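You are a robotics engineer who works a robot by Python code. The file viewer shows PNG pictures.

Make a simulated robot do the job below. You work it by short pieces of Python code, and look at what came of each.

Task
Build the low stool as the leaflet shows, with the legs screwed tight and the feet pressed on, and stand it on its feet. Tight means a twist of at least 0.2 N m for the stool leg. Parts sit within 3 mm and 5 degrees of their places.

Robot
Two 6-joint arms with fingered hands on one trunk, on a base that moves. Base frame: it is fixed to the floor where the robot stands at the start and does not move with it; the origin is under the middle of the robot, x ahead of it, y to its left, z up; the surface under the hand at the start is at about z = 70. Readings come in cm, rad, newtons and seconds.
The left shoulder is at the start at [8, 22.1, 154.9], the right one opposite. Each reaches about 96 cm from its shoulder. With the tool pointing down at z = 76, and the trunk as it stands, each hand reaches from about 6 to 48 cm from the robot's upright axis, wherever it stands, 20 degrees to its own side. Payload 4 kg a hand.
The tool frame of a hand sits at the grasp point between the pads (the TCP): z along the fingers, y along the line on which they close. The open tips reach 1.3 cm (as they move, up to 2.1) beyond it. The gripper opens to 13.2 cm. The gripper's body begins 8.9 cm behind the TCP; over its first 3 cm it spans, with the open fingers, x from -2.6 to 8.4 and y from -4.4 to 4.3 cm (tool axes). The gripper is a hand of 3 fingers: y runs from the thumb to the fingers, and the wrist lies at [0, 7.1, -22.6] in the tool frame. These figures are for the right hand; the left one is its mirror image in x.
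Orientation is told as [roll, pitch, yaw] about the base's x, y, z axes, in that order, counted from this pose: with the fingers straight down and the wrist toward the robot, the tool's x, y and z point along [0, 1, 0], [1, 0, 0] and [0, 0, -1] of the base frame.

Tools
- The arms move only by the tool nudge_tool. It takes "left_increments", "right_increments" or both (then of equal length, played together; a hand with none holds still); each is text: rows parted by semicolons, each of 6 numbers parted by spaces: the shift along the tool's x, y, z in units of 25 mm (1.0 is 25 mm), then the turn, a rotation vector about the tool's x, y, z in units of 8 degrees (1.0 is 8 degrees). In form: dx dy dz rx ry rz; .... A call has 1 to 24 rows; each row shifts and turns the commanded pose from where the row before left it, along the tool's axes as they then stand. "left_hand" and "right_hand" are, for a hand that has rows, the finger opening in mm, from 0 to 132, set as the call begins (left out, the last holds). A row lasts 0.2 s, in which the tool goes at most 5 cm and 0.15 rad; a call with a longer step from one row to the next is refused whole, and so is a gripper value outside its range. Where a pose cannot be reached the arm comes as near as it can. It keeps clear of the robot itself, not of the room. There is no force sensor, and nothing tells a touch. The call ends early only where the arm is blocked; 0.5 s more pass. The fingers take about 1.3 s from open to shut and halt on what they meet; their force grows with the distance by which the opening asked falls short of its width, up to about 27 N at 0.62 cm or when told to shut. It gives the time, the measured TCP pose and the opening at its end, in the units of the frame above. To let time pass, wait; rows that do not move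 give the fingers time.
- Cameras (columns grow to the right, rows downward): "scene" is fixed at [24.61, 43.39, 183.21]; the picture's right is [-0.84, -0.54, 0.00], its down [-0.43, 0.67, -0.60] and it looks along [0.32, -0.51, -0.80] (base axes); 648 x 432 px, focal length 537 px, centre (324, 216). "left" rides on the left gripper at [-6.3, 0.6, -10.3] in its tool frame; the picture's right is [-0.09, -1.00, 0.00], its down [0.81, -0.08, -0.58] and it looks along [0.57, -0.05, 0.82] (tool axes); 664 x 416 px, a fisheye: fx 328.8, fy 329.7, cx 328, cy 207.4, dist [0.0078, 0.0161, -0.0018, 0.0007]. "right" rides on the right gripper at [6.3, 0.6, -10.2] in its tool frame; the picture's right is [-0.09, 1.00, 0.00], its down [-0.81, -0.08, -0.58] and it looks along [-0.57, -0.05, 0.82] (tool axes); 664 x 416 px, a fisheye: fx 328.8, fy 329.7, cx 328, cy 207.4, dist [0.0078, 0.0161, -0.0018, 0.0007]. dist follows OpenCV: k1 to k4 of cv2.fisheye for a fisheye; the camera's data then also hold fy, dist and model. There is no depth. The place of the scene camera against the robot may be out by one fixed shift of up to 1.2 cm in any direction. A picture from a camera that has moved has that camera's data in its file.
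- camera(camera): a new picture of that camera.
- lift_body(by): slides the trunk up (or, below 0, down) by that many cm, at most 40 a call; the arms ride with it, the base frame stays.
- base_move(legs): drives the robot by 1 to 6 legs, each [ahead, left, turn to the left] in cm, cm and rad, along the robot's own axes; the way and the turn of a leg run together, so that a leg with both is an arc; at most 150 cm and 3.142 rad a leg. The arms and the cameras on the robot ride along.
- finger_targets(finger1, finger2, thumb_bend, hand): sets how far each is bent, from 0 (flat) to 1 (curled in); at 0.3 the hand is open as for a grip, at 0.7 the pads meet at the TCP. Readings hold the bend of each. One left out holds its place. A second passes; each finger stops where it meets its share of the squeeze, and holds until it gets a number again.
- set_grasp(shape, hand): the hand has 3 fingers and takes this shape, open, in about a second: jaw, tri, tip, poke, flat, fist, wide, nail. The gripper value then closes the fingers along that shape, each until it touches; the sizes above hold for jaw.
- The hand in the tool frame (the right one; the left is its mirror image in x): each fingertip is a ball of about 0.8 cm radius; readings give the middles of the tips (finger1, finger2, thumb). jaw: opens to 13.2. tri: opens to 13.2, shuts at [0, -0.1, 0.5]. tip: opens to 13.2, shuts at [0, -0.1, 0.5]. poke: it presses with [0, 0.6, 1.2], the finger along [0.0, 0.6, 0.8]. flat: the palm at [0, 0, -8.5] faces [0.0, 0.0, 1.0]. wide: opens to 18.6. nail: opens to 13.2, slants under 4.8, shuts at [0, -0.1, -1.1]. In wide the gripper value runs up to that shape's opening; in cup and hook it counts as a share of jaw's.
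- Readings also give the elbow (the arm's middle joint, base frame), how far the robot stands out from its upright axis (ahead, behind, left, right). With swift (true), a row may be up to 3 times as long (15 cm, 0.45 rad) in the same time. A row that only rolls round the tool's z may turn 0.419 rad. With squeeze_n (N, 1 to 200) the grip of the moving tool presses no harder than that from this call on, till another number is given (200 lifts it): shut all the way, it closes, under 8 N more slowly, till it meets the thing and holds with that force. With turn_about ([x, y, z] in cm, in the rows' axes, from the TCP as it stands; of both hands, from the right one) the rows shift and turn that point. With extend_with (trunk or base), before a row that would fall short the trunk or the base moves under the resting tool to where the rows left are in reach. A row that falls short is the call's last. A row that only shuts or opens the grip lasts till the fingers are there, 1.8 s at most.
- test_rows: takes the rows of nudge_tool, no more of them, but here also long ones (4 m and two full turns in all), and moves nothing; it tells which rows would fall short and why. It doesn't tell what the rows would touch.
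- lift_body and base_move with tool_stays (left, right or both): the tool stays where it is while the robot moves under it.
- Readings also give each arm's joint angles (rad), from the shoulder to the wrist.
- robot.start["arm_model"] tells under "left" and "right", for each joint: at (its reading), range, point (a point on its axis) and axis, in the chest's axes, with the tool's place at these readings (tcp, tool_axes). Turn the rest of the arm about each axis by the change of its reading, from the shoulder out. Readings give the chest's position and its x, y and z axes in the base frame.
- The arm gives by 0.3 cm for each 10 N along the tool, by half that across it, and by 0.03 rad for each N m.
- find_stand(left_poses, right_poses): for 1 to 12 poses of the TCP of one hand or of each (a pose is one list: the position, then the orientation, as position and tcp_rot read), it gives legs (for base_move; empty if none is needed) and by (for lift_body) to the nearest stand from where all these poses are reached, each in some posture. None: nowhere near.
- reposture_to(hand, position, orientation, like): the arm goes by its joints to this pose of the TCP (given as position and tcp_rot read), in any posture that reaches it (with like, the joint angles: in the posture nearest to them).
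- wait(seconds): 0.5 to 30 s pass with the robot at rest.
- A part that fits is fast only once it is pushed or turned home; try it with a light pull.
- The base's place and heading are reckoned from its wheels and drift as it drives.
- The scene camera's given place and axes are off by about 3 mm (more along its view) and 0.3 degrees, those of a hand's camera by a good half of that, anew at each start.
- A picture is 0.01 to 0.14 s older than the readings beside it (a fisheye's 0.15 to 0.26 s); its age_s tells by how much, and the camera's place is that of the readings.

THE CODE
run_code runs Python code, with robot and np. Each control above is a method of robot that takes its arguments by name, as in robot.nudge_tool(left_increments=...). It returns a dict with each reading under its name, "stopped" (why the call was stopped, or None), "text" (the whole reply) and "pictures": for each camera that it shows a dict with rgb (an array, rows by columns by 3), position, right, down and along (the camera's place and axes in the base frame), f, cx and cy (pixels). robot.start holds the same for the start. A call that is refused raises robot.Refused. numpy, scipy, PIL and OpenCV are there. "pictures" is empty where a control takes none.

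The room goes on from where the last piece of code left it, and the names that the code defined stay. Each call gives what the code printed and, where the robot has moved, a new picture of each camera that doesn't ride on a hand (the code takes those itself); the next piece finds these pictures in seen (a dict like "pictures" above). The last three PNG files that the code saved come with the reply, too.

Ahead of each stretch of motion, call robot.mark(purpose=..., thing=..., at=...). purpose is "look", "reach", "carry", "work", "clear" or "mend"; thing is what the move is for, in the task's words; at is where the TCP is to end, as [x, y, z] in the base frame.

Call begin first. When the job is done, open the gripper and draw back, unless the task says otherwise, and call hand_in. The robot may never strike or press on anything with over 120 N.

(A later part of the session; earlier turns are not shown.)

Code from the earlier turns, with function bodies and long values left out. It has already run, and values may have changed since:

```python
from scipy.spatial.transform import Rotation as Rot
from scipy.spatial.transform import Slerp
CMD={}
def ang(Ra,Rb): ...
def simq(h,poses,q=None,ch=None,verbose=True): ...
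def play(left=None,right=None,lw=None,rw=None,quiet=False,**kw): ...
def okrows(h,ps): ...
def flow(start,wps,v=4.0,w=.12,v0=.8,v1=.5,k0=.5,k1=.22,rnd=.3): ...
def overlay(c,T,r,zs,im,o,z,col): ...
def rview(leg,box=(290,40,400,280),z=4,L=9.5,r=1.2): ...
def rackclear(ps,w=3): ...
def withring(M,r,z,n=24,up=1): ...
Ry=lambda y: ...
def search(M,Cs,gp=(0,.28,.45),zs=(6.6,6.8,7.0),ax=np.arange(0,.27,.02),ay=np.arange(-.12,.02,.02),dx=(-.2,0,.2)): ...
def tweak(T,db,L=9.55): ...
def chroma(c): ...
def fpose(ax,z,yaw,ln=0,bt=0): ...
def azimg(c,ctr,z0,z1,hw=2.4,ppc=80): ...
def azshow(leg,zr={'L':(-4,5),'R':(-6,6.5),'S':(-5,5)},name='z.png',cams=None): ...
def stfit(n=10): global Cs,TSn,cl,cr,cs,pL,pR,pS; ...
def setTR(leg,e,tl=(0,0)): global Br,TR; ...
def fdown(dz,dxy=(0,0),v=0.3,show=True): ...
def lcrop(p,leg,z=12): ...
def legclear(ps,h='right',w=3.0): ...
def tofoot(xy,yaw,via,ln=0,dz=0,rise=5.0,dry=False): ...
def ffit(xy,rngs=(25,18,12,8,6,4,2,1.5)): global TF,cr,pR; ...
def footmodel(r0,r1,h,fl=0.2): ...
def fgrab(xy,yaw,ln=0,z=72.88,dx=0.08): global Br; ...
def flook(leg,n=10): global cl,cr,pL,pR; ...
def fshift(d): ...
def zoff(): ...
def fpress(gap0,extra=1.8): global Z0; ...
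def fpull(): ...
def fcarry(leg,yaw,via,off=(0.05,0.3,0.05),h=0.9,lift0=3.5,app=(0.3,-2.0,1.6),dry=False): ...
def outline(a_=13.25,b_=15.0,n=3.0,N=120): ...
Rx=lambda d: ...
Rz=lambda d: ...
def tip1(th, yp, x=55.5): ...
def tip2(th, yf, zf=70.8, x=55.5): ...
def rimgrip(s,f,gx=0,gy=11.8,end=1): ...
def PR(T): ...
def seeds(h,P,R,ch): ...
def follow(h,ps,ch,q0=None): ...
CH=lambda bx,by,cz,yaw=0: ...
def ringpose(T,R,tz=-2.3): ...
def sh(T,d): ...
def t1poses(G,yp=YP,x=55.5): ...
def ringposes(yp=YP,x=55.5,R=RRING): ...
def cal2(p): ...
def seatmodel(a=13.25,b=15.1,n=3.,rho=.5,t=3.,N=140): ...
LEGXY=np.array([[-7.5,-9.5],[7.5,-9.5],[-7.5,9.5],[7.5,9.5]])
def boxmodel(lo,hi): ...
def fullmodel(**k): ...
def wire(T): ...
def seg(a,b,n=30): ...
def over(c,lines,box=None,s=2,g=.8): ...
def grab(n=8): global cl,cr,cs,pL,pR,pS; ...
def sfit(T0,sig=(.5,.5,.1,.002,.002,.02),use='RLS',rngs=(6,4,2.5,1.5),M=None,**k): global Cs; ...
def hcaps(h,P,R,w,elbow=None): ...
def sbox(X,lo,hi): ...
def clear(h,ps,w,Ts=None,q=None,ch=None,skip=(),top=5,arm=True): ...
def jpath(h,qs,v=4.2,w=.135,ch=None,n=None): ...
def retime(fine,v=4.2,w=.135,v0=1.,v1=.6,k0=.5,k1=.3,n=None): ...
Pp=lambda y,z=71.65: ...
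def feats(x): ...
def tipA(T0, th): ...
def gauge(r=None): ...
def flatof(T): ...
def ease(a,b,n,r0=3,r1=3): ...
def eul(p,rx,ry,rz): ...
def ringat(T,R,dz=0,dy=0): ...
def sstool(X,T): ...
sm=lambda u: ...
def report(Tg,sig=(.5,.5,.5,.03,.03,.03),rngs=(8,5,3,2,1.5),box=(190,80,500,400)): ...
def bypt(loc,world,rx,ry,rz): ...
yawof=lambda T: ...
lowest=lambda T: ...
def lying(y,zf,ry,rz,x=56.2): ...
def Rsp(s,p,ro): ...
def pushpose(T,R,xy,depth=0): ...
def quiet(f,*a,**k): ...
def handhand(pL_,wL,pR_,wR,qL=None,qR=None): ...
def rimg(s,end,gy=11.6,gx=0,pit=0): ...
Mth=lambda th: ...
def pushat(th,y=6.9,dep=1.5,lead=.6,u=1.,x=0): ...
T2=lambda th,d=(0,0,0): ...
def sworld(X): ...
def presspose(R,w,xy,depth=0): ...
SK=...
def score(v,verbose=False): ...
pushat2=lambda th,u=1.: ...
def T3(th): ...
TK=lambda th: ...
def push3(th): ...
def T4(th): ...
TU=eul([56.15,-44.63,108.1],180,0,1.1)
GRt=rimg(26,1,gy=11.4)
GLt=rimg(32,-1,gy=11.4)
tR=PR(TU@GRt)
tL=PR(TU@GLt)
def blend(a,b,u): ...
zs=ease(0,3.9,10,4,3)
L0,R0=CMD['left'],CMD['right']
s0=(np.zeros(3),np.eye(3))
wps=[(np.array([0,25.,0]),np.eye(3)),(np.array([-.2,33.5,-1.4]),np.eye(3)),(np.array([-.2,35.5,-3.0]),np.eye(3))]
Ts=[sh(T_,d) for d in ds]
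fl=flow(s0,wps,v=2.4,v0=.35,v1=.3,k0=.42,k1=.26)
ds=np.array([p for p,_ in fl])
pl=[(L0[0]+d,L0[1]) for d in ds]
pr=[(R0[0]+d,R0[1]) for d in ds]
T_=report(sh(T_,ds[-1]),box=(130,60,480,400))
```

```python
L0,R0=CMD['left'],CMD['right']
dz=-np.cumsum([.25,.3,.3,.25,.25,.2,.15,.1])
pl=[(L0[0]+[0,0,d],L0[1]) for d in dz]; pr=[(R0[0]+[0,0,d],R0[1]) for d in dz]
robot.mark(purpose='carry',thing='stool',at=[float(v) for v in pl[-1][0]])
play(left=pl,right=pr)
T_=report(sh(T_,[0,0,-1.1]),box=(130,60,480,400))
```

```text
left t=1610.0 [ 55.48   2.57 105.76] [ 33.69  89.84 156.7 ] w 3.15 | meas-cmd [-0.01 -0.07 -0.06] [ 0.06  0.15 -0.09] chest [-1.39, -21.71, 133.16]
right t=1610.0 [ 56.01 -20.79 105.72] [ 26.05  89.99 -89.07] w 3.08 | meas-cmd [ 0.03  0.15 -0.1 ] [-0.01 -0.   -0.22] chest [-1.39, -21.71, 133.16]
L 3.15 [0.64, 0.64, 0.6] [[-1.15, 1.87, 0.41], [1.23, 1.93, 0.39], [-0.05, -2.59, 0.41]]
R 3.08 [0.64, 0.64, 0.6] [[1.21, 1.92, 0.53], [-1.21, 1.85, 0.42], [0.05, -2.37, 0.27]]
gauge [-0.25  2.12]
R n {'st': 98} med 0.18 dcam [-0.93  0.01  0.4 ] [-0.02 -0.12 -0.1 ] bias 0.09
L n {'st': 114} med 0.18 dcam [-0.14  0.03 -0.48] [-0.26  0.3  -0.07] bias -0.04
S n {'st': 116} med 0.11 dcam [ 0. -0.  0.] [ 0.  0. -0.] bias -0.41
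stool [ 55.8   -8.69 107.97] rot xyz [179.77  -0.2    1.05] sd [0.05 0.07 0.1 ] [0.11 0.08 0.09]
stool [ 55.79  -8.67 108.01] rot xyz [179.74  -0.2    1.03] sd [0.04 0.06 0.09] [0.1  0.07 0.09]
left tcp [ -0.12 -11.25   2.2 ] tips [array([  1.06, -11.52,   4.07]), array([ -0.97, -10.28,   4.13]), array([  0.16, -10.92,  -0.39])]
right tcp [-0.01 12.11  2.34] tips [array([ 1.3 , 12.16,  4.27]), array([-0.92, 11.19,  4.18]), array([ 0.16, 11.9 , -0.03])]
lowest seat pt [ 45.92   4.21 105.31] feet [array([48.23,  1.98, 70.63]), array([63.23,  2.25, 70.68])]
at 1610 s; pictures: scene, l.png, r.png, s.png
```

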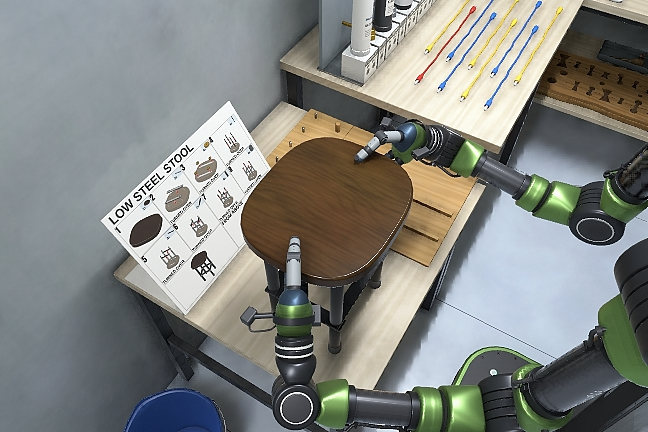

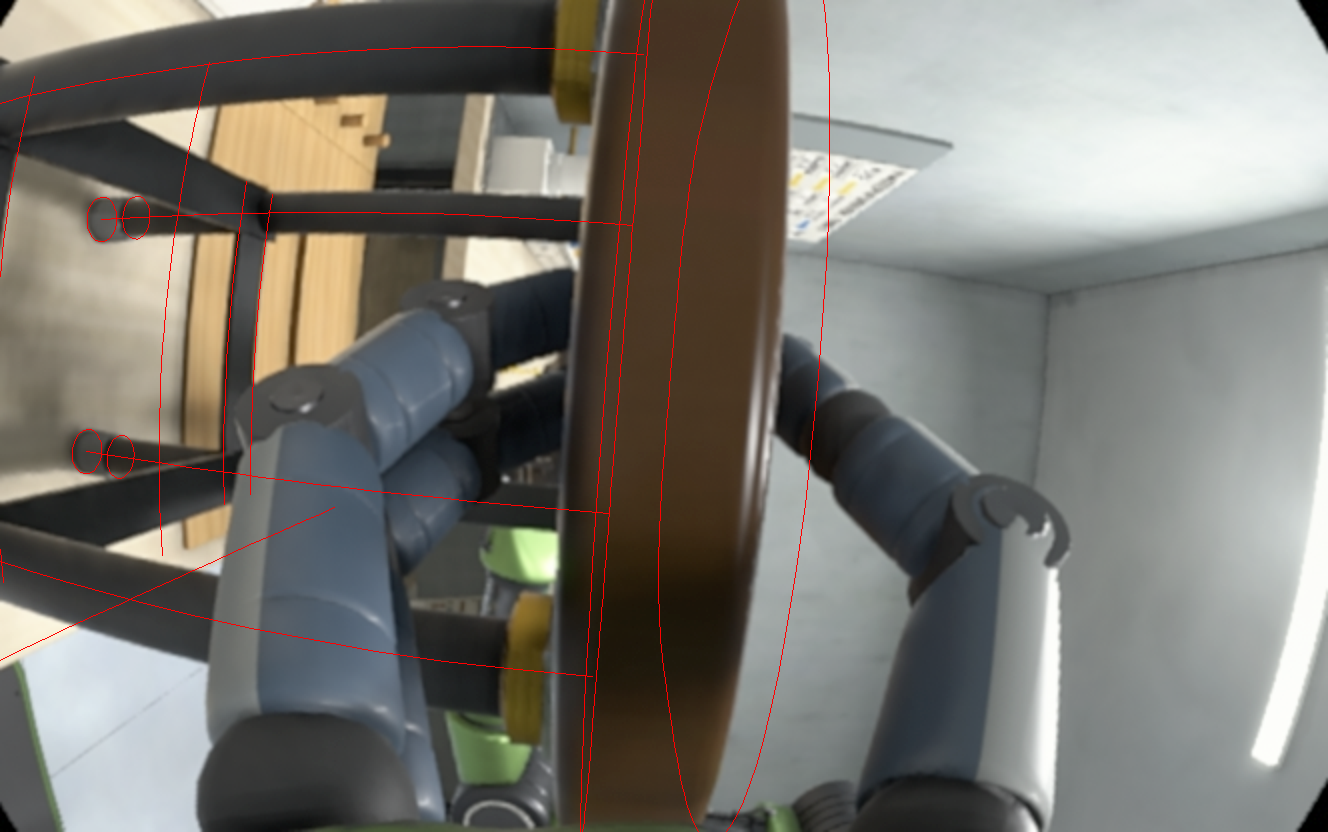

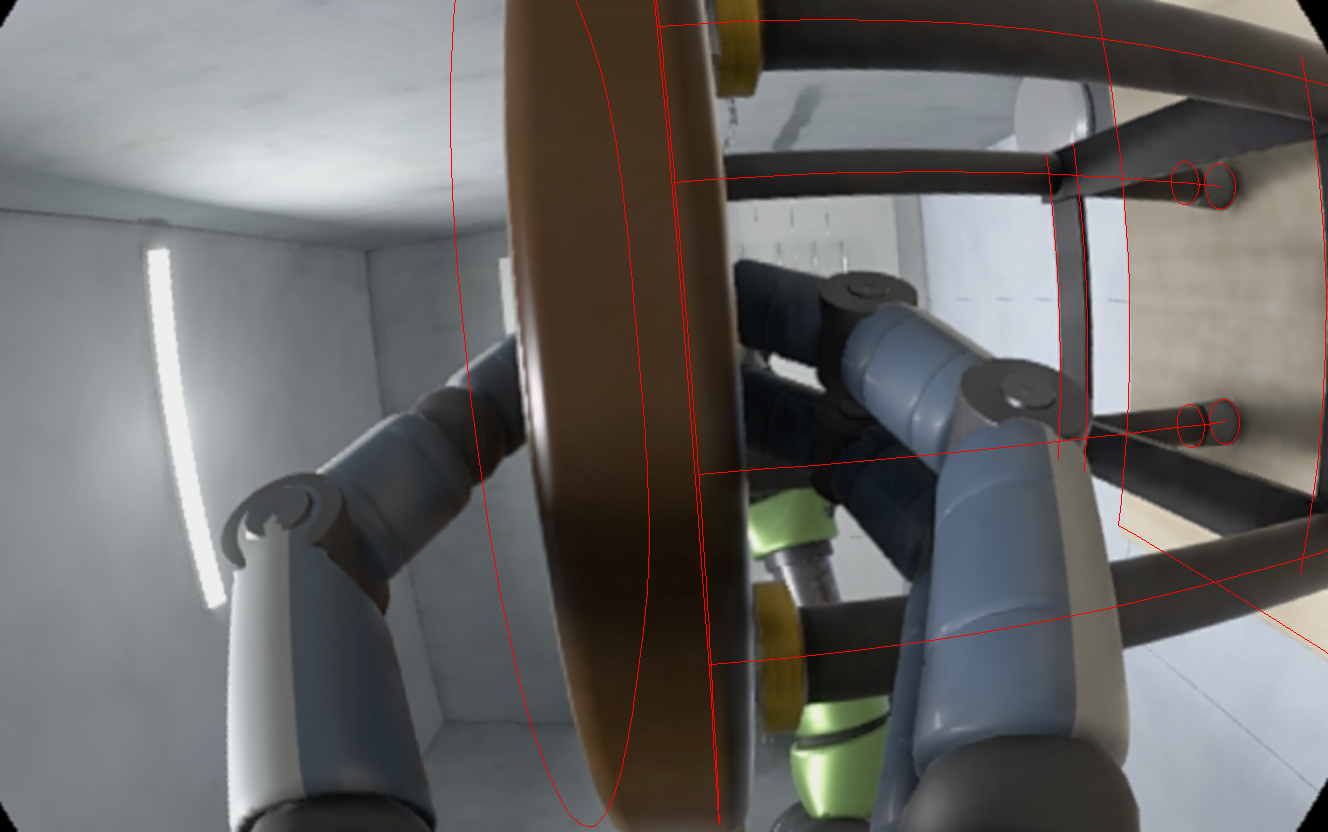

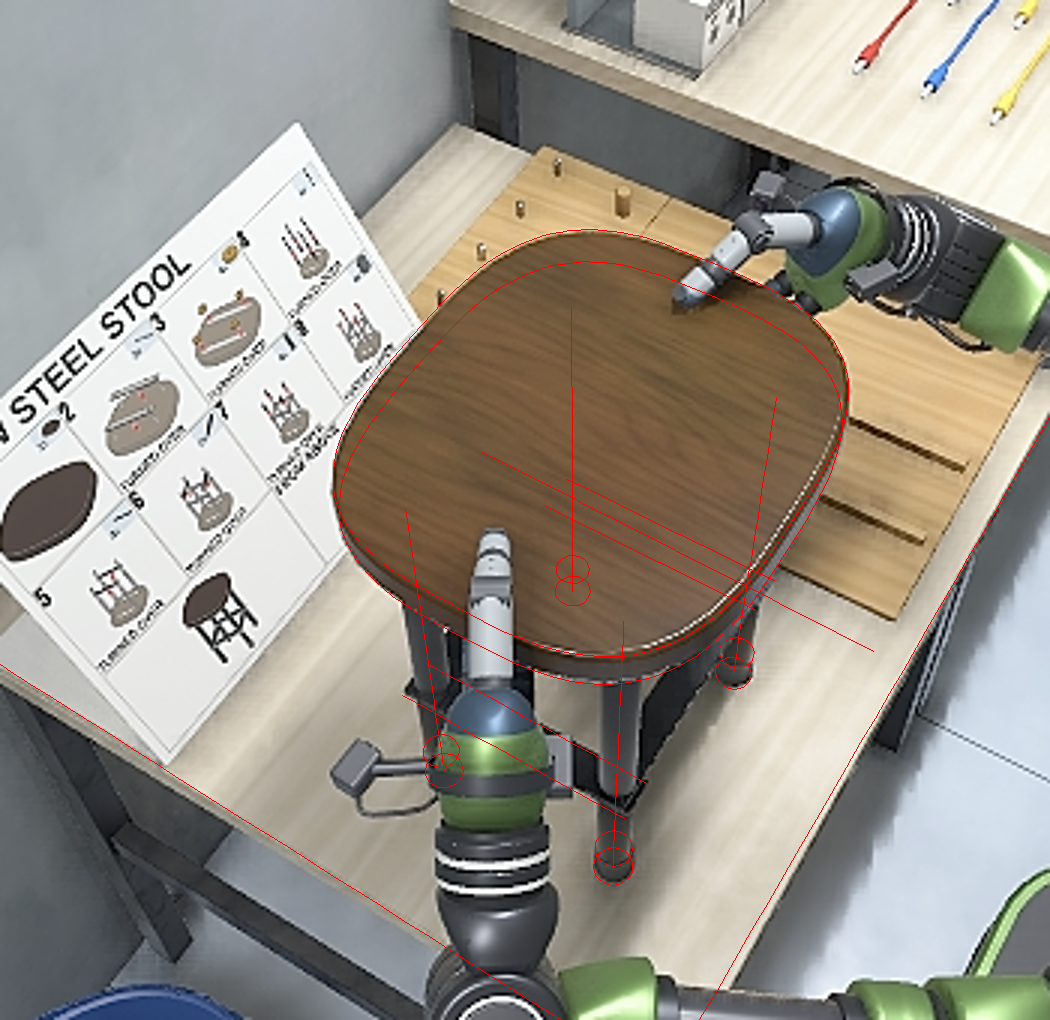

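```python
from PIL import Image
import cv2
s0img=robot.start['pictures']['scene']['rgb']; s1img=robot.camera(camera='scene')['pictures']['scene']['rgb']
box=(250,80,520,290)
def cr(im,box,s): 
    x0,y0,x1,y1=box; return cv2.resize(np.ascontiguousarray(im[y0:y1,x0:x1]),None,fx=s,fy=s,interpolation=cv2.INTER_CUBIC)
a=cr(s0img,box,4); b=cr(s1img,box,4)
Image.fromarray(a).save('a.png'); Image.fromarray(b).save('b.png'); Image.fromarray(((a.astype(int)+b)//2).astype(np.uint8)).save('c.png')
```

```text
at 1610 s; pictures: a.png, b.png, c.png
```

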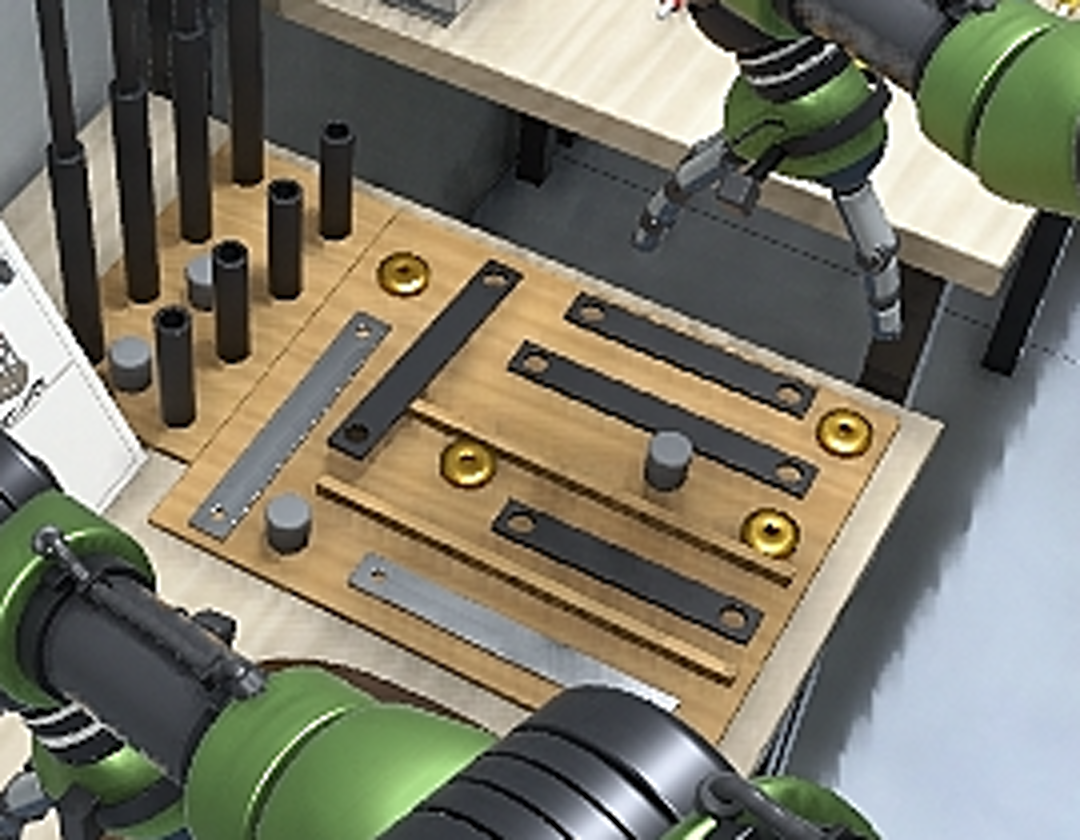

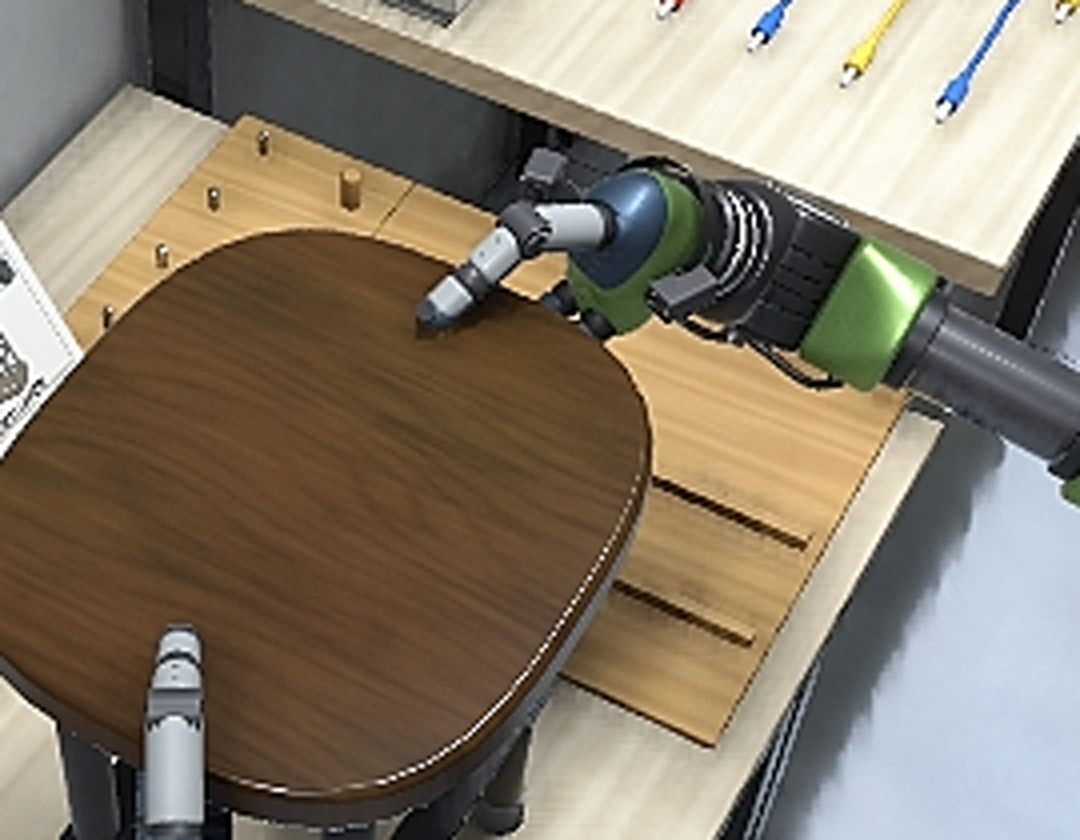

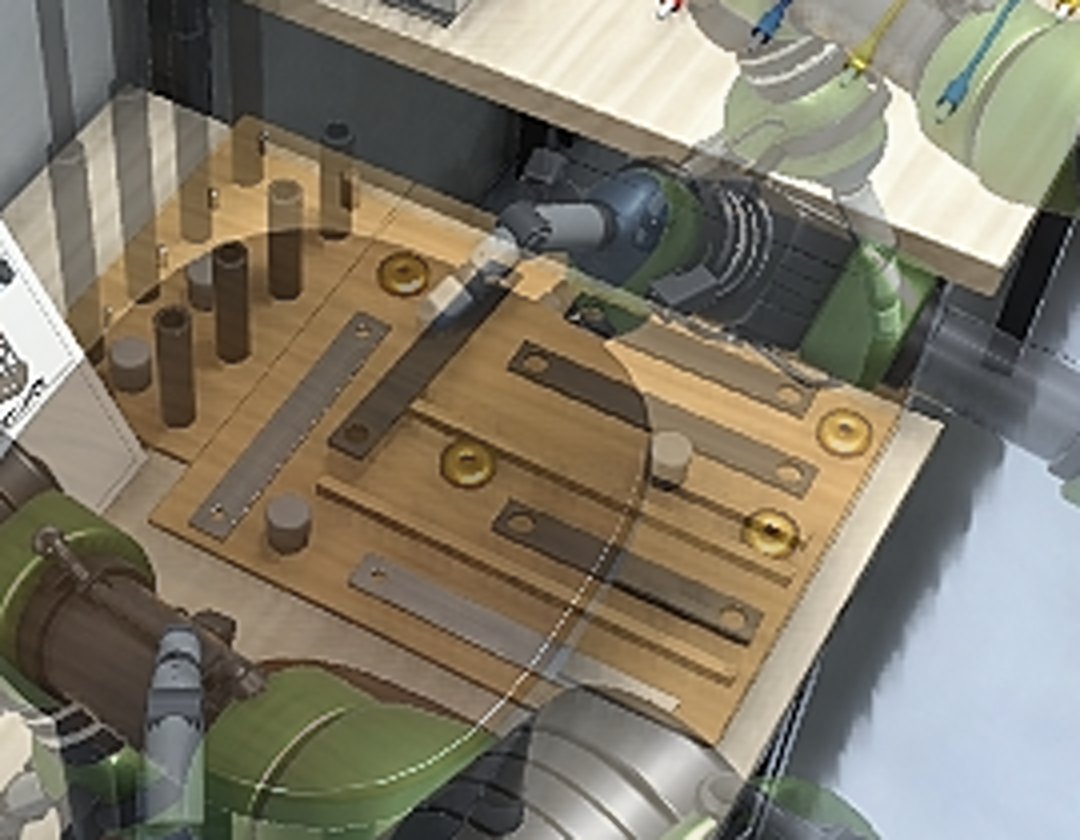

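```python
L0,R0=CMD['left'],CMD['right']
zl,zr=L0[1][:,2],R0[1][:,2]
wl=[(L0[0]-7*zl+[0,0,.2],L0[1]),(L0[0]-16*zl+[-1,0,-8],L0[1])]
wr=[(R0[0]-7*zr+[0,0,.2],R0[1]),(R0[0]-15*zr+[-2,0,0],R0[1])]
pl=flow(L0,wl,v=2.2,v0=.5,v1=.5,k0=.4,k1=.3); pr=flow(R0,wr,v=2.0,v0=.5,v1=.5,k0=.4,k1=.3)
pl=[L0]*2+pl; pr=[R0]*2+pr
print(len(pl),len(pr),pl[-1][0],pr[-1][0])
print(okrows('left',pl),okrows('right',pr)); simq('left',pl); simq('right',pr)
Tt=sh(T_,[0,0,-.5])
clear('left',pl,70,Tt); clear('right',pr,70,Tt)
clear('left',pl[-1:],70,Tt); clear('right',pr[-1:],70,Tt)
```

```text
15 14 [45.75 16.05 97.82] [ 47.66 -34.54 105.82]
True True
left 15 rows; err 0.01 margin (0.148, 'row', 14, 'joint', 4) max dq 0.06 q [ 0.9   0.17  1.34  2.28 -1.86  1.73]
right 14 rows; err 0.01 margin (0.595, 'row', 1, 'joint', 3) max dq 0.05 q [ 0.34 -0.11  1.88  2.25 -1.37  1.67]
left clear: [('table', (-2.6, 'f1mid', 7)), ('tleg', (0.9, 'f1tip', 9)), ('rails', (1.1, 'f1mid', 1)), ('seat', (2.4, 'f1prox', 0)), ('feet', (3.5, 'f1mid', 2))]
right clear: [('table', (-1.3, 'f1mid', 13)), ('tray', (-1.0, 'f1tip', 8)), ('ribs', (-0.6, 'f1mid', 13)), ('rails', (2.0, 'f2mid', 0)), ('seat', (3.2, 'thprox', 1))]
left clear: [('tleg', (3.2, 'f1tip', 0)), ('table', (3.7, 'f1mid', 0)), ('seat', (12.9, 'thprox', 0)), ('feet', (14.7, 'f1tip', 0)), ('legs', (15.1, 'f1mid', 0))]
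right clear: [('table', (-1.3, 'f1mid', 0)), ('tray', (-0.8, 'f1tip', 0)), ('ribs', (-0.6, 'f1mid', 0)), ('t2', (9.1, 'wrist', 0)), ('feet', (12.9, 'f2tip', 0))]
at 1610 s; pictures: scene
```

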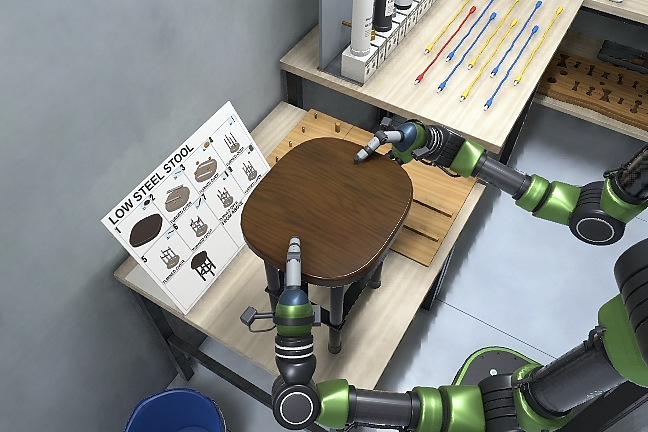

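```python
wl=[(L0[0]-7*zl+[0,0,.2],L0[1]),(L0[0]-15*zl+[0,0,-7],Rz(np.radians(8))@L0[1] if np.allclose(Rz(np.pi)@[1,0,0],[-1,0,0]) else Rz(8)@L0[1])]
pl=[L0]*2+flow(L0,wl,v=2.2,v0=.5,v1=.5,k0=.4,k1=.3)
print(len(pl),len(pr),pl[-1][0],pl[-1][1][:,2],pr[-1][0])
print(okrows('left',pl),okrows('right',pr)); simq('left',pl); simq('right',pr)
clear('left',pl,7.0,Tt); clear('right',pr,7.0,Tt)
clear('left',pl[-1:],7.0,Tt); clear('right',pr[-1:],7.0,Tt)
```

```text
15 14 [47.29 15.21 98.82] [ 0.66 -0.75  0.  ] [ 47.66 -34.54 105.82]
True True
left 15 rows; err 0.01 margin (0.303, 'row', 14, 'joint', 4) max dq 0.05 q [ 0.88  0.09  1.47  2.27 -1.7   1.66]
right 14 rows; err 0.01 margin (0.595, 'row', 1, 'joint', 3) max dq 0.05 q [ 0.34 -0.11  1.88  2.25 -1.37  1.67]
left clear: [('seat', (1.8, 'thtip', 0)), ('legs', (3.3, 'f1tip', 4)), ('bars', (3.7, 'f1tip', 4)), ('rails', (14.7, 'f1mid', 10)), ('table', (22.3, 'f1prox', 14))]
right clear: [('seat', (1.7, 'thtip', 0)), ('legs', (4.0, 'f2tip', 2)), ('bars', (4.4, 'f2tip', 3)), ('t2', (9.1, 'wrist', 13)), ('rails', (15.2, 'f2prox', 1))]
left clear: [('seat', (8.3, 'thtip', 0)), ('legs', (11.4, 'thtip', 0)), ('bars', (11.9, 'thtip', 0)), ('rails', (14.9, 'f1tip', 0)), ('table', (22.3, 'f1prox', 0))]
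right clear: [('t2', (9.1, 'wrist', 0)), ('seat', (10.2, 'f2tip', 0)), ('legs', (12.6, 'f2tip', 0)), ('bars', (13.1, 'f2tip', 0)), ('rails', (20.9, 'f2mid', 0))]
at 1610 s; pictures: scene
```

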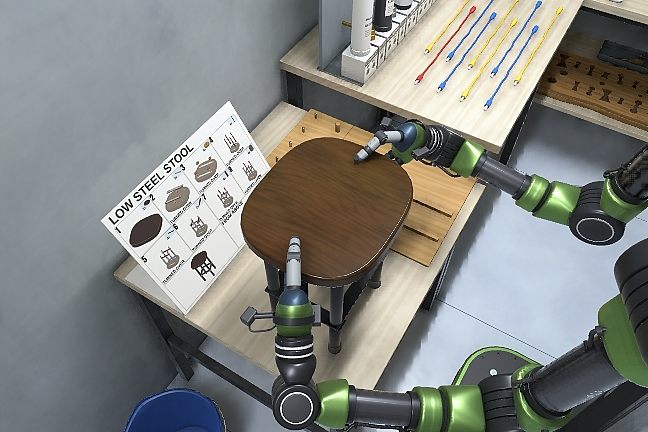

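```python
RL=wl[1][1]
wl=[(L0[0]-7*zl+[0,0,.2],L0[1]),(L0[0]-18.5*zl+[0,1,-7],RL)]
wr=[(R0[0]-7*zr+[0,0,.2],R0[1]),(R0[0]-17*zr+[-3,0,0],R0[1])]
pl=[L0]*3+flow(L0,wl,v=2.4,v0=.5,v1=.5,k0=.4,k1=.3); pr=[R0]*3+flow(R0,wr,v=2.2,v0=.5,v1=.5,k0=.4,k1=.3)
ok=okrows('left',pl) and okrows('right',pr); ml=simq('left',pl)[2]; mr=simq('right',pr)[2]
cl=clear('left',pl[3:],7.0,Tt); cr_=clear('right',pr[3:],7.0,Tt)
assert ok and ml>.15 and mr>.15 and cl>1.2 and cr_>1.2
robot.mark(purpose='clear',thing='stool',at=[float(v) for v in pl[-1][0]])
play(left=pl,right=pr,lw=70,rw=70)
T_=report(T_,box=(130,60,480,400))
```

```text
left 17 rows; err 0.01 margin (0.225, 'row', 16, 'joint', 4) max dq 0.05 q [ 0.97  0.14  1.4   2.28 -1.78  1.71]
right 16 rows; err 0.01 margin (0.586, 'row', 15, 'joint', 4) max dq 0.06 q [ 0.41 -0.14  1.91  2.26 -1.42  1.71]
left clear: [('seat', (1.9, 'thtip', 1)), ('legs', (3.3, 'f1tip', 2)), ('bars', (3.7, 'f1tip', 2)), ('rails', (15.1, 'f1prox', 0)), ('table', (23.2, 'f1mid', 13))]
right clear: [('seat', (1.7, 'thtip', 0)), ('legs', (4.0, 'f2tip', 0)), ('bars', (4.4, 'f2tip', 1)), ('t2', (8.7, 'wrist', 12)), ('rails', (15.3, 'f2prox', 0))]
left t=1614.5 [45.06 19.2  98.73] [132.12  89.9  -96.77] w 6.96 | meas-cmd [-0.32  0.06 -0.09] [-0.1   0.01  0.  ] chest [-1.84, -21.76, 133.12]
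right t=1614.5 [ 45.82 -36.41 105.71] [-108.84   89.99  136.  ] w 7.04 | meas-cmd [-0.   -0.05 -0.11] [ 0.01  0.01 -0.26] chest [-1.84, -21.76, 133.12]
L 6.96 [0.49, 0.48, 0.49] [[-1.18, 4.29, 0.48], [1.2, 4.33, 0.41], [-0.01, -4.36, 0.45]]
R 7.04 [0.49, 0.49, 0.49] [[1.18, 4.24, 0.52], [-1.23, 4.18, 0.45], [0.03, -4.39, 0.38]]
gauge [0.06 0.08]
R n {'st': 133} med 0.12 dcam [-0.04  0.11  0.37] [ 0.12  0.02 -0.42] bias -0.07
L n {'st': 238} med 0.24 dcam [ 0.27 -0.07 -0.47] [-0.13  0.63  0.33] bias -0.14
S n {'st': 163} med 0.11 dcam [ 0. -0.  0.] [ 0.  0. -0.] bias -0.09
stool [ 55.85  -8.84 107.75] rot xyz [179.83  -0.34   1.09] sd [0.04 0.06 0.09] [0.08 0.07 0.09]
stool [ 55.87  -8.87 107.7 ] rot xyz [179.8   -0.35   1.1 ] sd [0.04 0.06 0.1 ] [0.08 0.07 0.09]
left tcp [-10.32 -28.3    8.82] tips [array([ -9.13, -28.7 ,  13.11]), array([-11.  , -27.22,  13.14]), array([-10.  , -27.96,   4.46])]
right tcp [-10.58  27.34   2.02] tips [array([-9.32, 27.38,  6.27]), array([-11.51,  26.37,   6.2 ]), array([-10.36,  27.02,  -2.37])]
lowest seat pt [ 44.06   1.58 105.  ] feet [array([48.39,  1.81, 70.32]), array([63.38,  2.1 , 70.41])]
at 1615 s; pictures: scene, l.png, r.png, s.png
```

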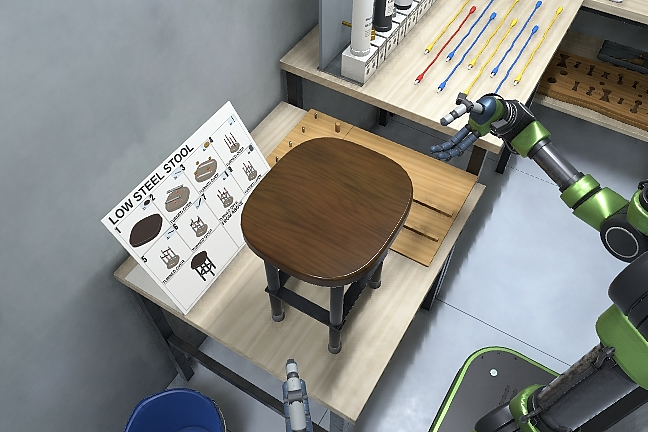

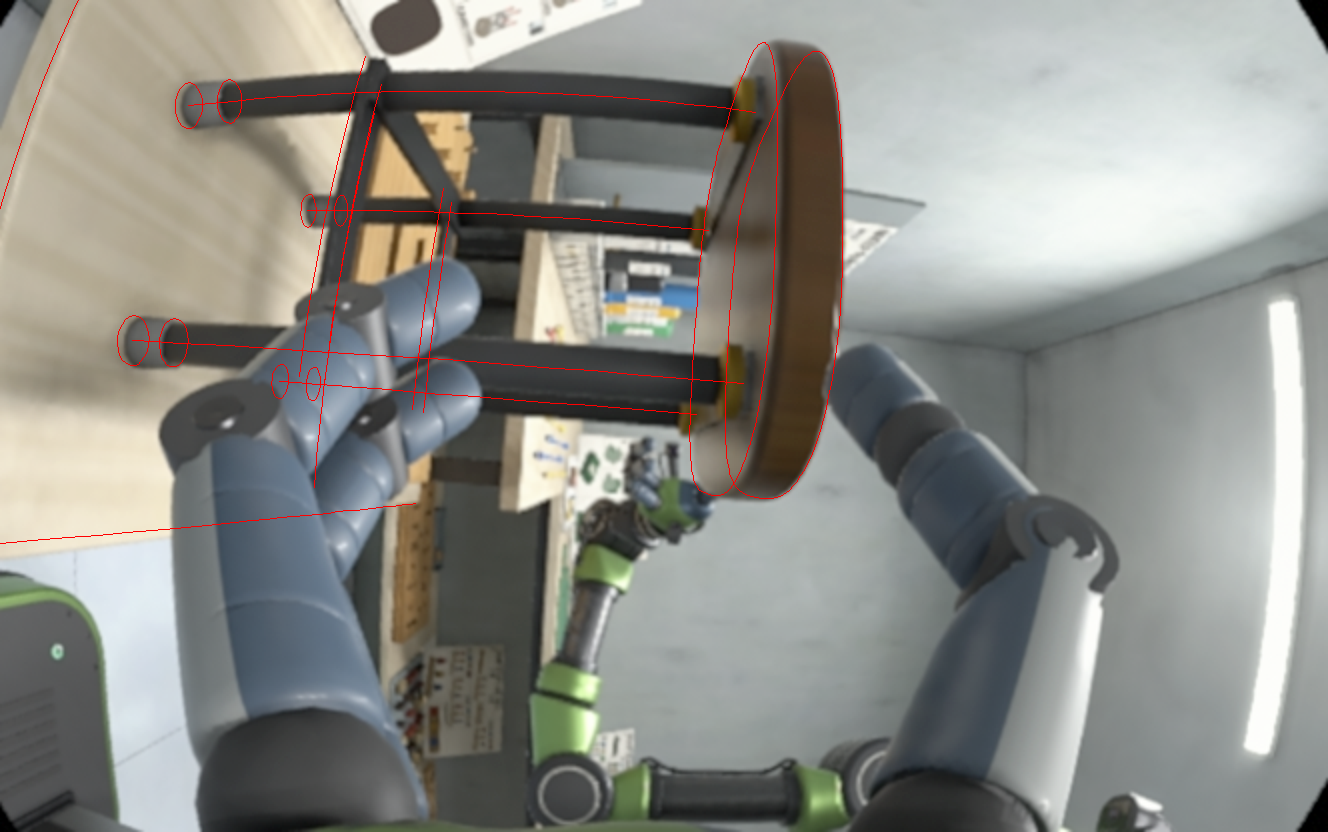

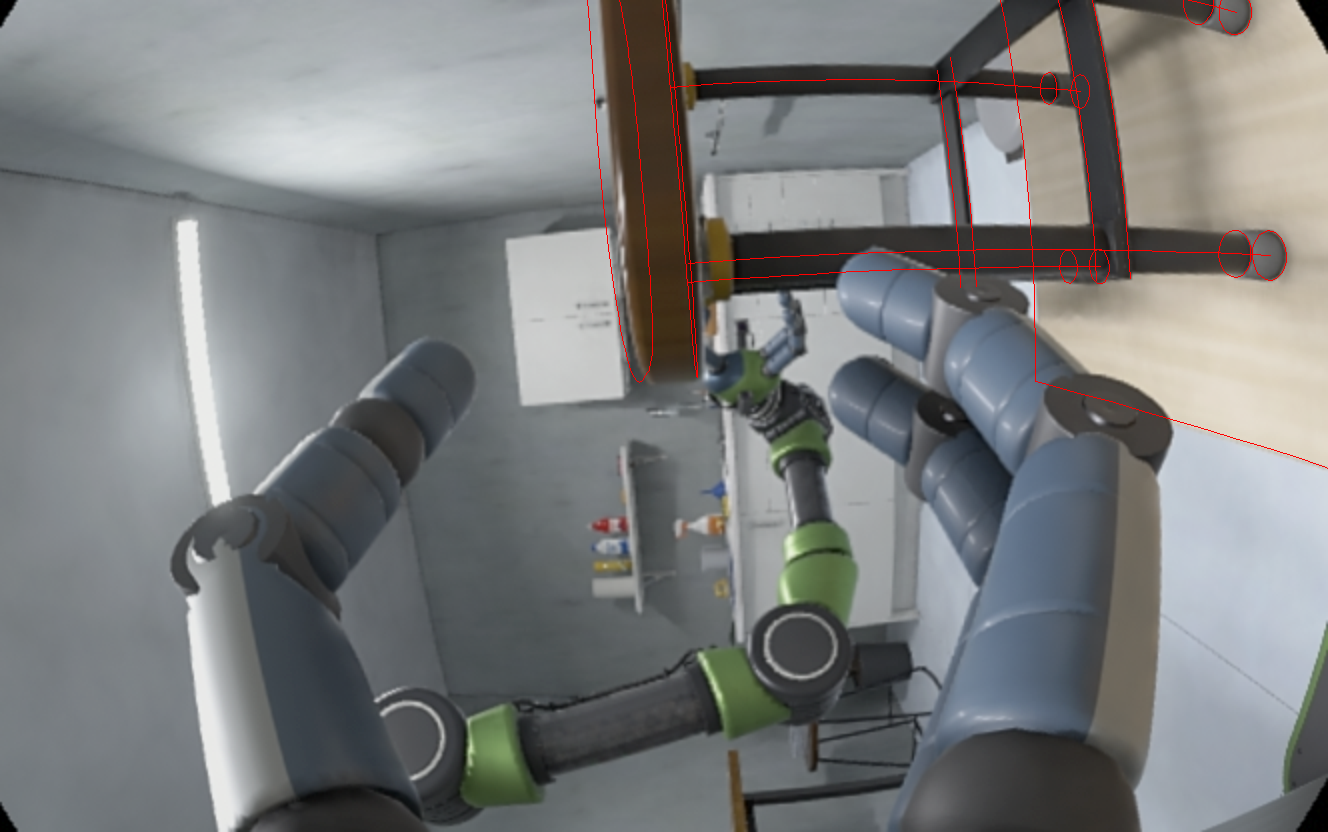

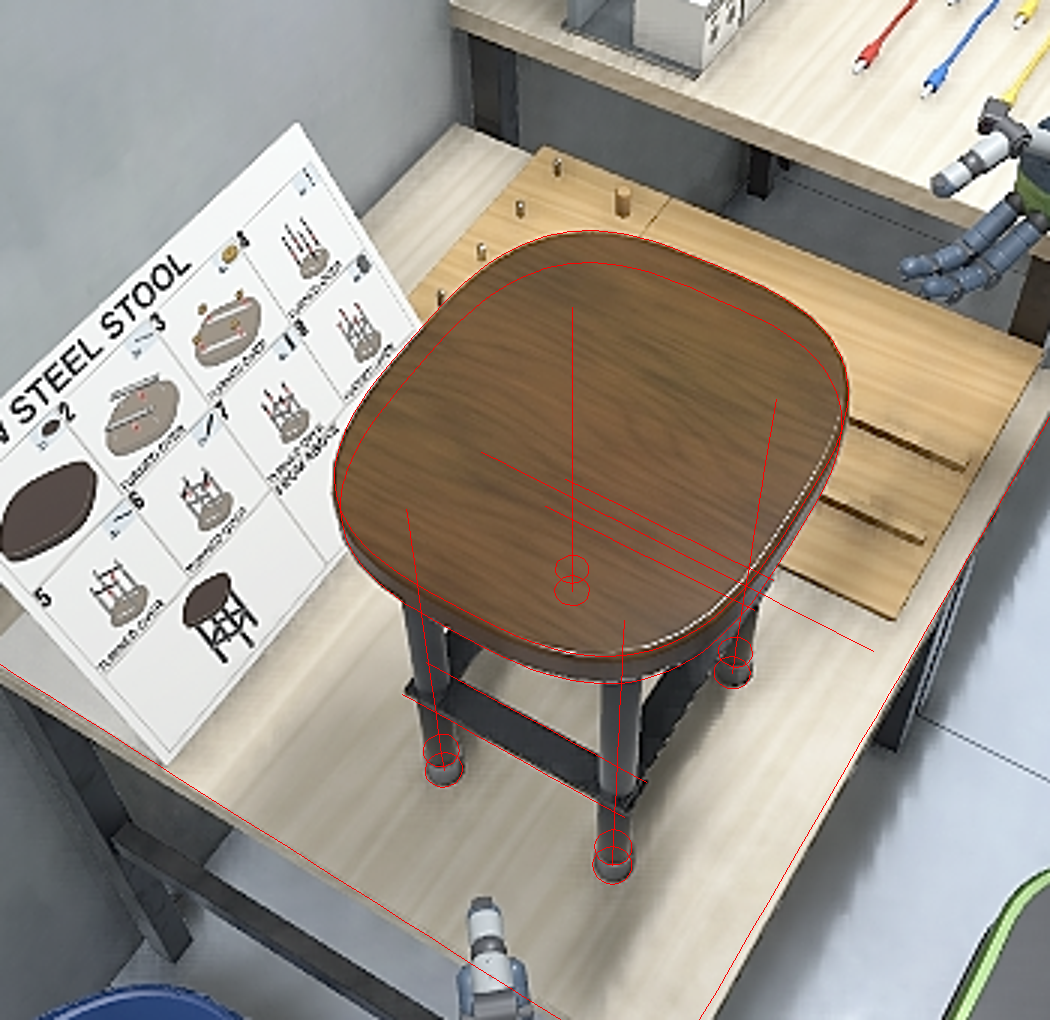

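```python
def avg(c,n=8):
    return np.mean([robot.camera(camera=c)['pictures'][c]['rgb'].astype(float) for _ in range(n)],0)
AL,AR,AS=avg('left'),avg('right'),avg('scene')
def gam(im,g=.6): return (255*(np.clip(im,0,255)/255)**g).astype(np.uint8)
Image.fromarray(np.rot90(cr(gam(AL),(40,10,440,260),4),1)).save('a.png')
Image.fromarray(np.rot90(cr(gam(AR),(290,0,664,200),4),-1)).save('b.png')
Image.fromarray(cr(gam(AS,.75),(250,240,400,365),7)).save('c.png')
```

```text
Traceback (most recent call last):
  File "code568", line 5, in <module>
    Image.fromarray(np.rot90(cr(gam(AL),(40,10,440,260),4),1)).save('a.png')
                             ~~^^^^^^^^^^^^^^^^^^^^^^^^^^^
TypeError: 'dict' object is not callable
at 1615 s; pictures: none, as the robot has not moved
```

```python
def zoomc(im,box,s):
    x0,y0,x1,y1=box; return cv2.resize(np.ascontiguousarray(im[y0:y1,x0:x1]),None,fx=s,fy=s,interpolation=cv2.INTER_CUBIC)
Image.fromarray(np.rot90(zoomc(gam(AL),(40,10,440,260),4),1)).save('a.png')
Image.fromarray(np.rot90(zoomc(gam(AR),(290,0,664,200),4),-1)).save('b.png')
Image.fromarray(zoomc(gam(AS,.75),(250,240,400,365),7)).save('c.png')
```

```text
at 1615 s; pictures: a.png, b.png, c.png
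```

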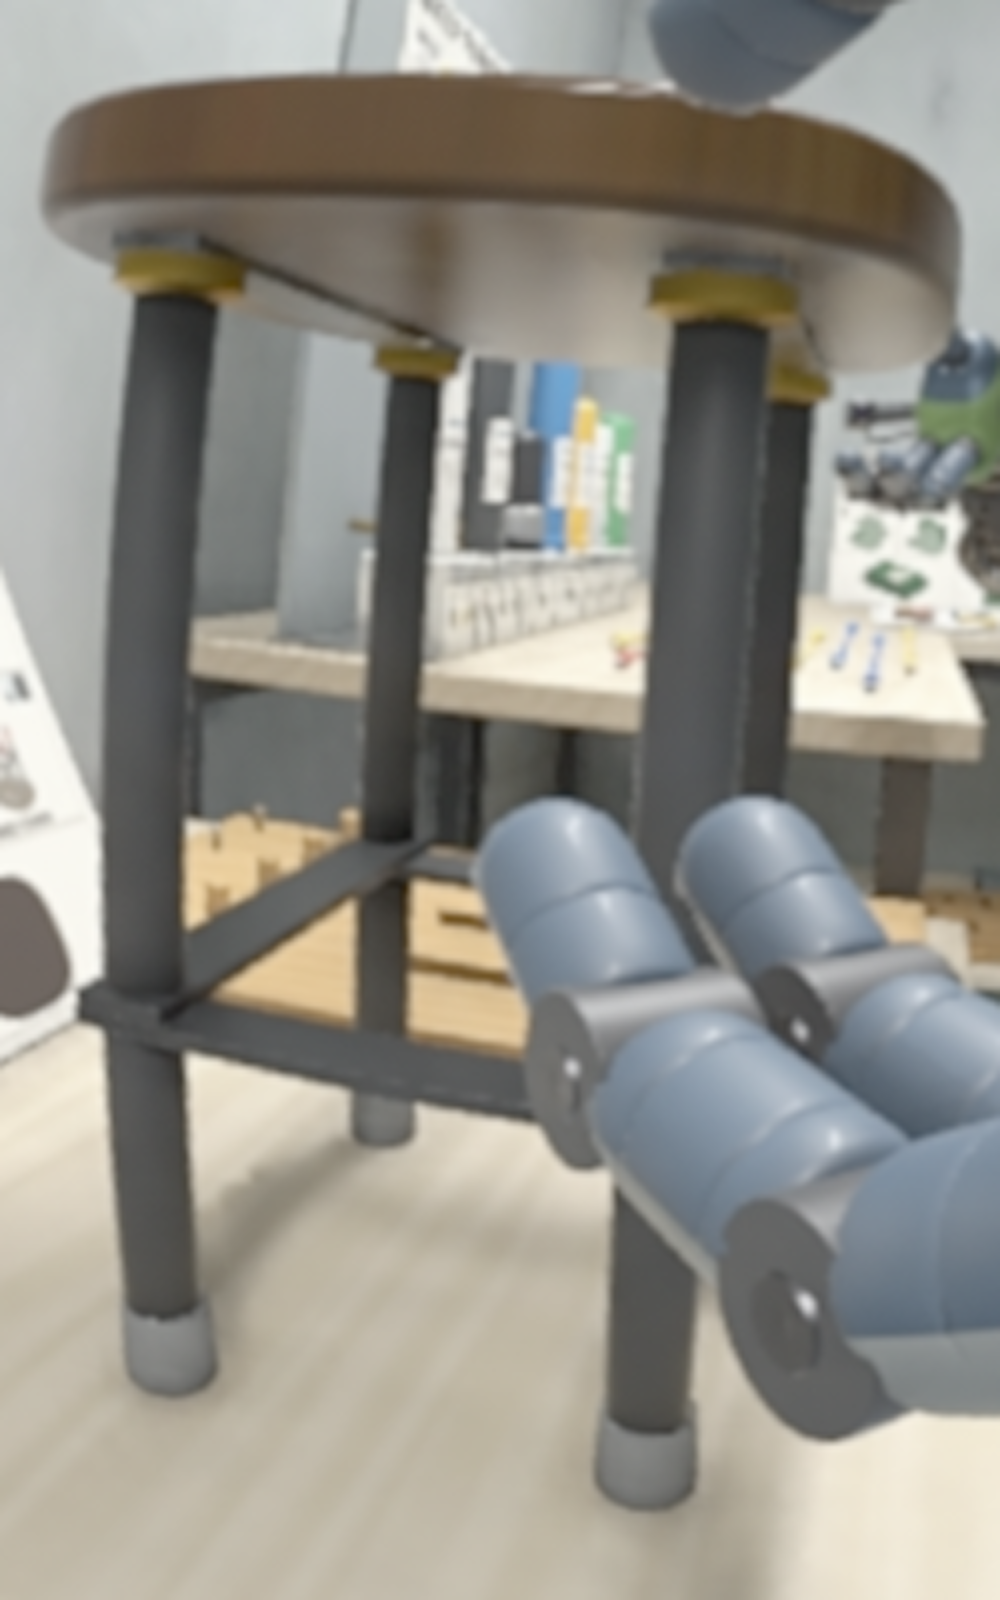

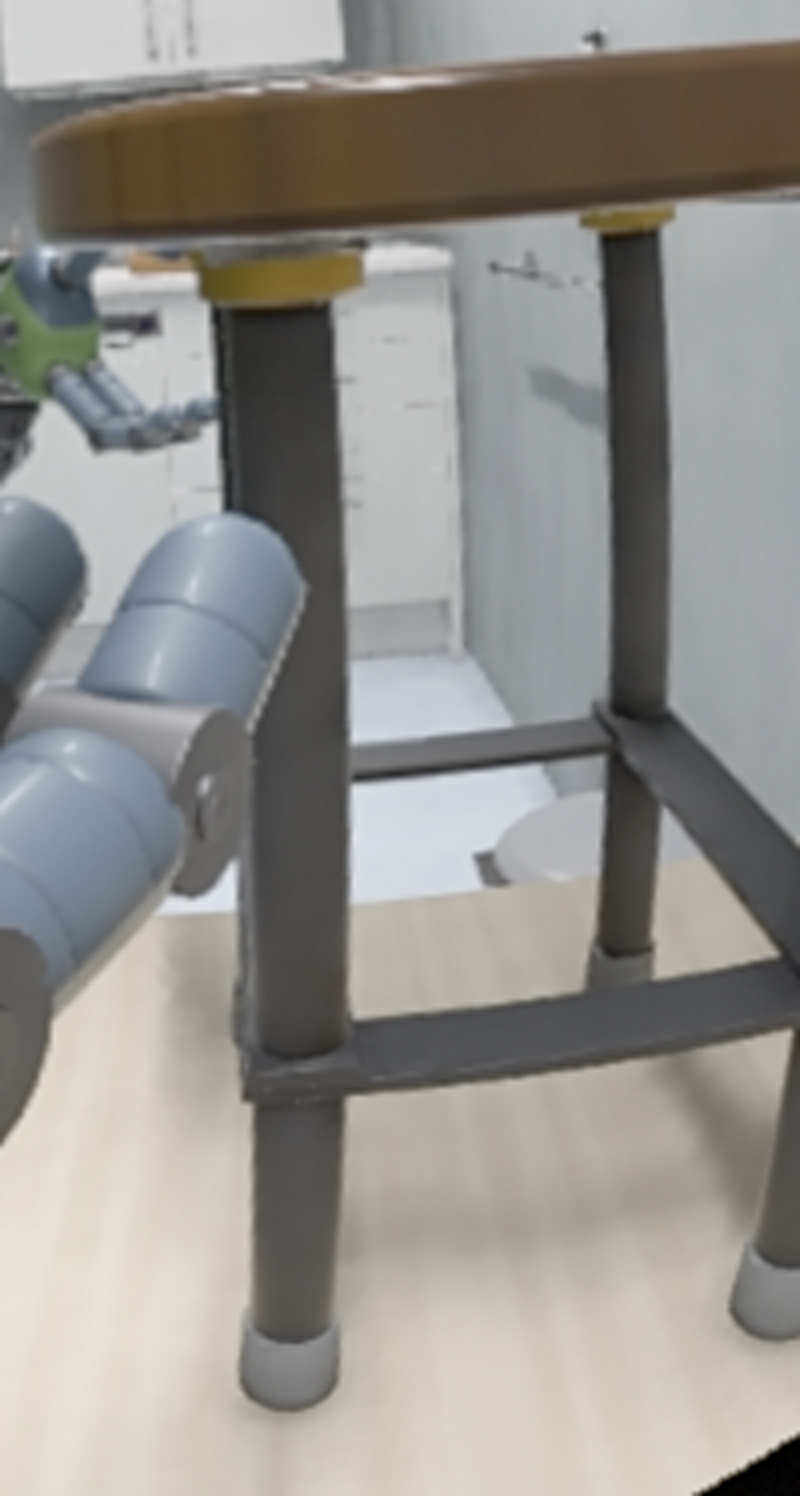

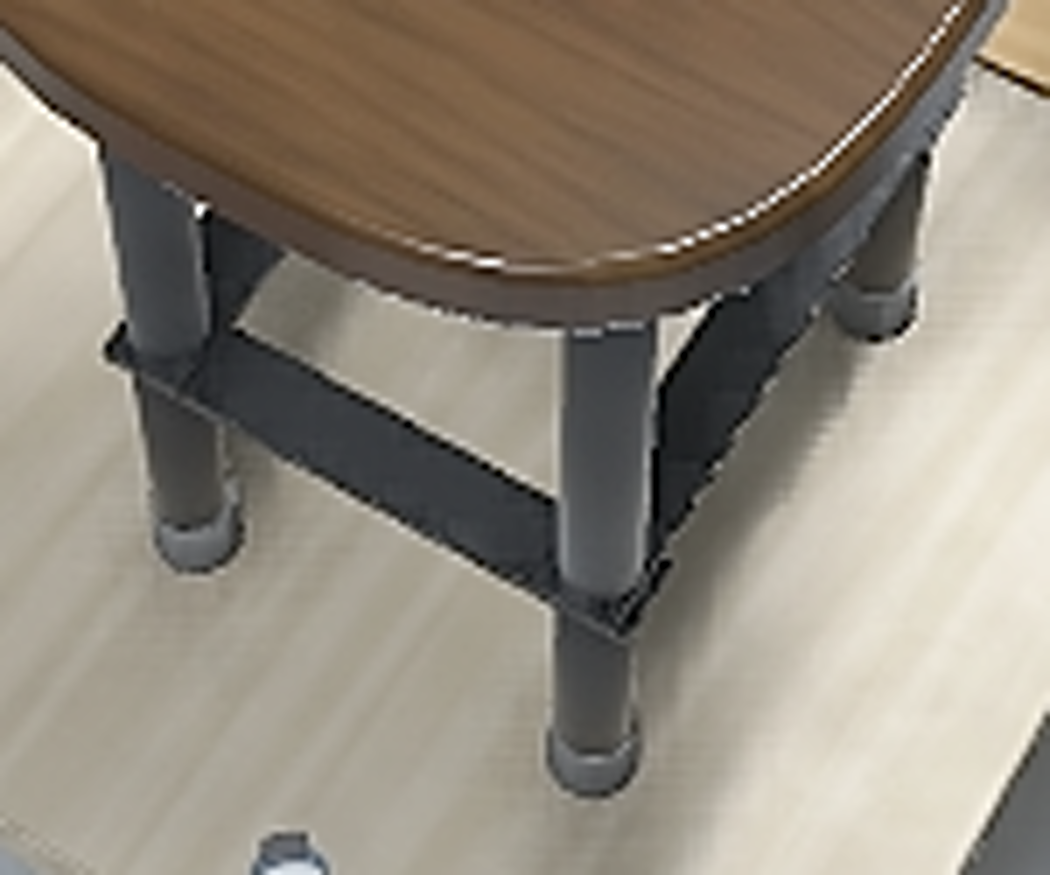

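```python
A0=s0img.astype(float); g=np.median(AS.reshape(-1,3)/np.maximum(A0.reshape(-1,3),1),0)
d=np.abs(AS-A0*g).max(2); 
Image.fromarray(cv2.resize(np.clip(d*4,0,255).astype(np.uint8),None,fx=2,fy=2)).save('a.png')
Image.fromarray(cv2.resize(np.hstack([A0,AS]).astype(np.uint8),None,fx=1.4,fy=1.4)).save('b.png')
P=robot.start['pictures']['scene']
def bp(u,v,z):
    r=np.array(P['along'])+np.array(P['right'])*(u-P['cx'])/P['f']+np.array(P['down'])*(v-P['cy'])/P['f']; o=np.array(P['position']); return o+r*(z-o[2])/r[2]
for (a,b) in [((792,580),(806,546)),((735,681),(753,642))]:
    p0=bp(250+a[0]/4,80+a[1]/4,71.4); p1=bp(250+b[0]/4,80+b[1]/4,71.4); print('rib end shift',p1-p0)
print('far corner shift',bp(250+243/4,80+115/4,70.8)-bp(250+226/4,80+138/4,70.8))
print('seat tilt deg',np.degrees(np.arccos(abs(T_[2,2]))))
```

```text
rib end shift [ 0.38 -3.01 -0.  ]
rib end shift [ 0.32 -3.28  0.  ]
far corner shift [ 0.33 -2.87  0.  ]
seat tilt deg 0.39795425210472557
at 1615 s; pictures: a.png, b.png
```

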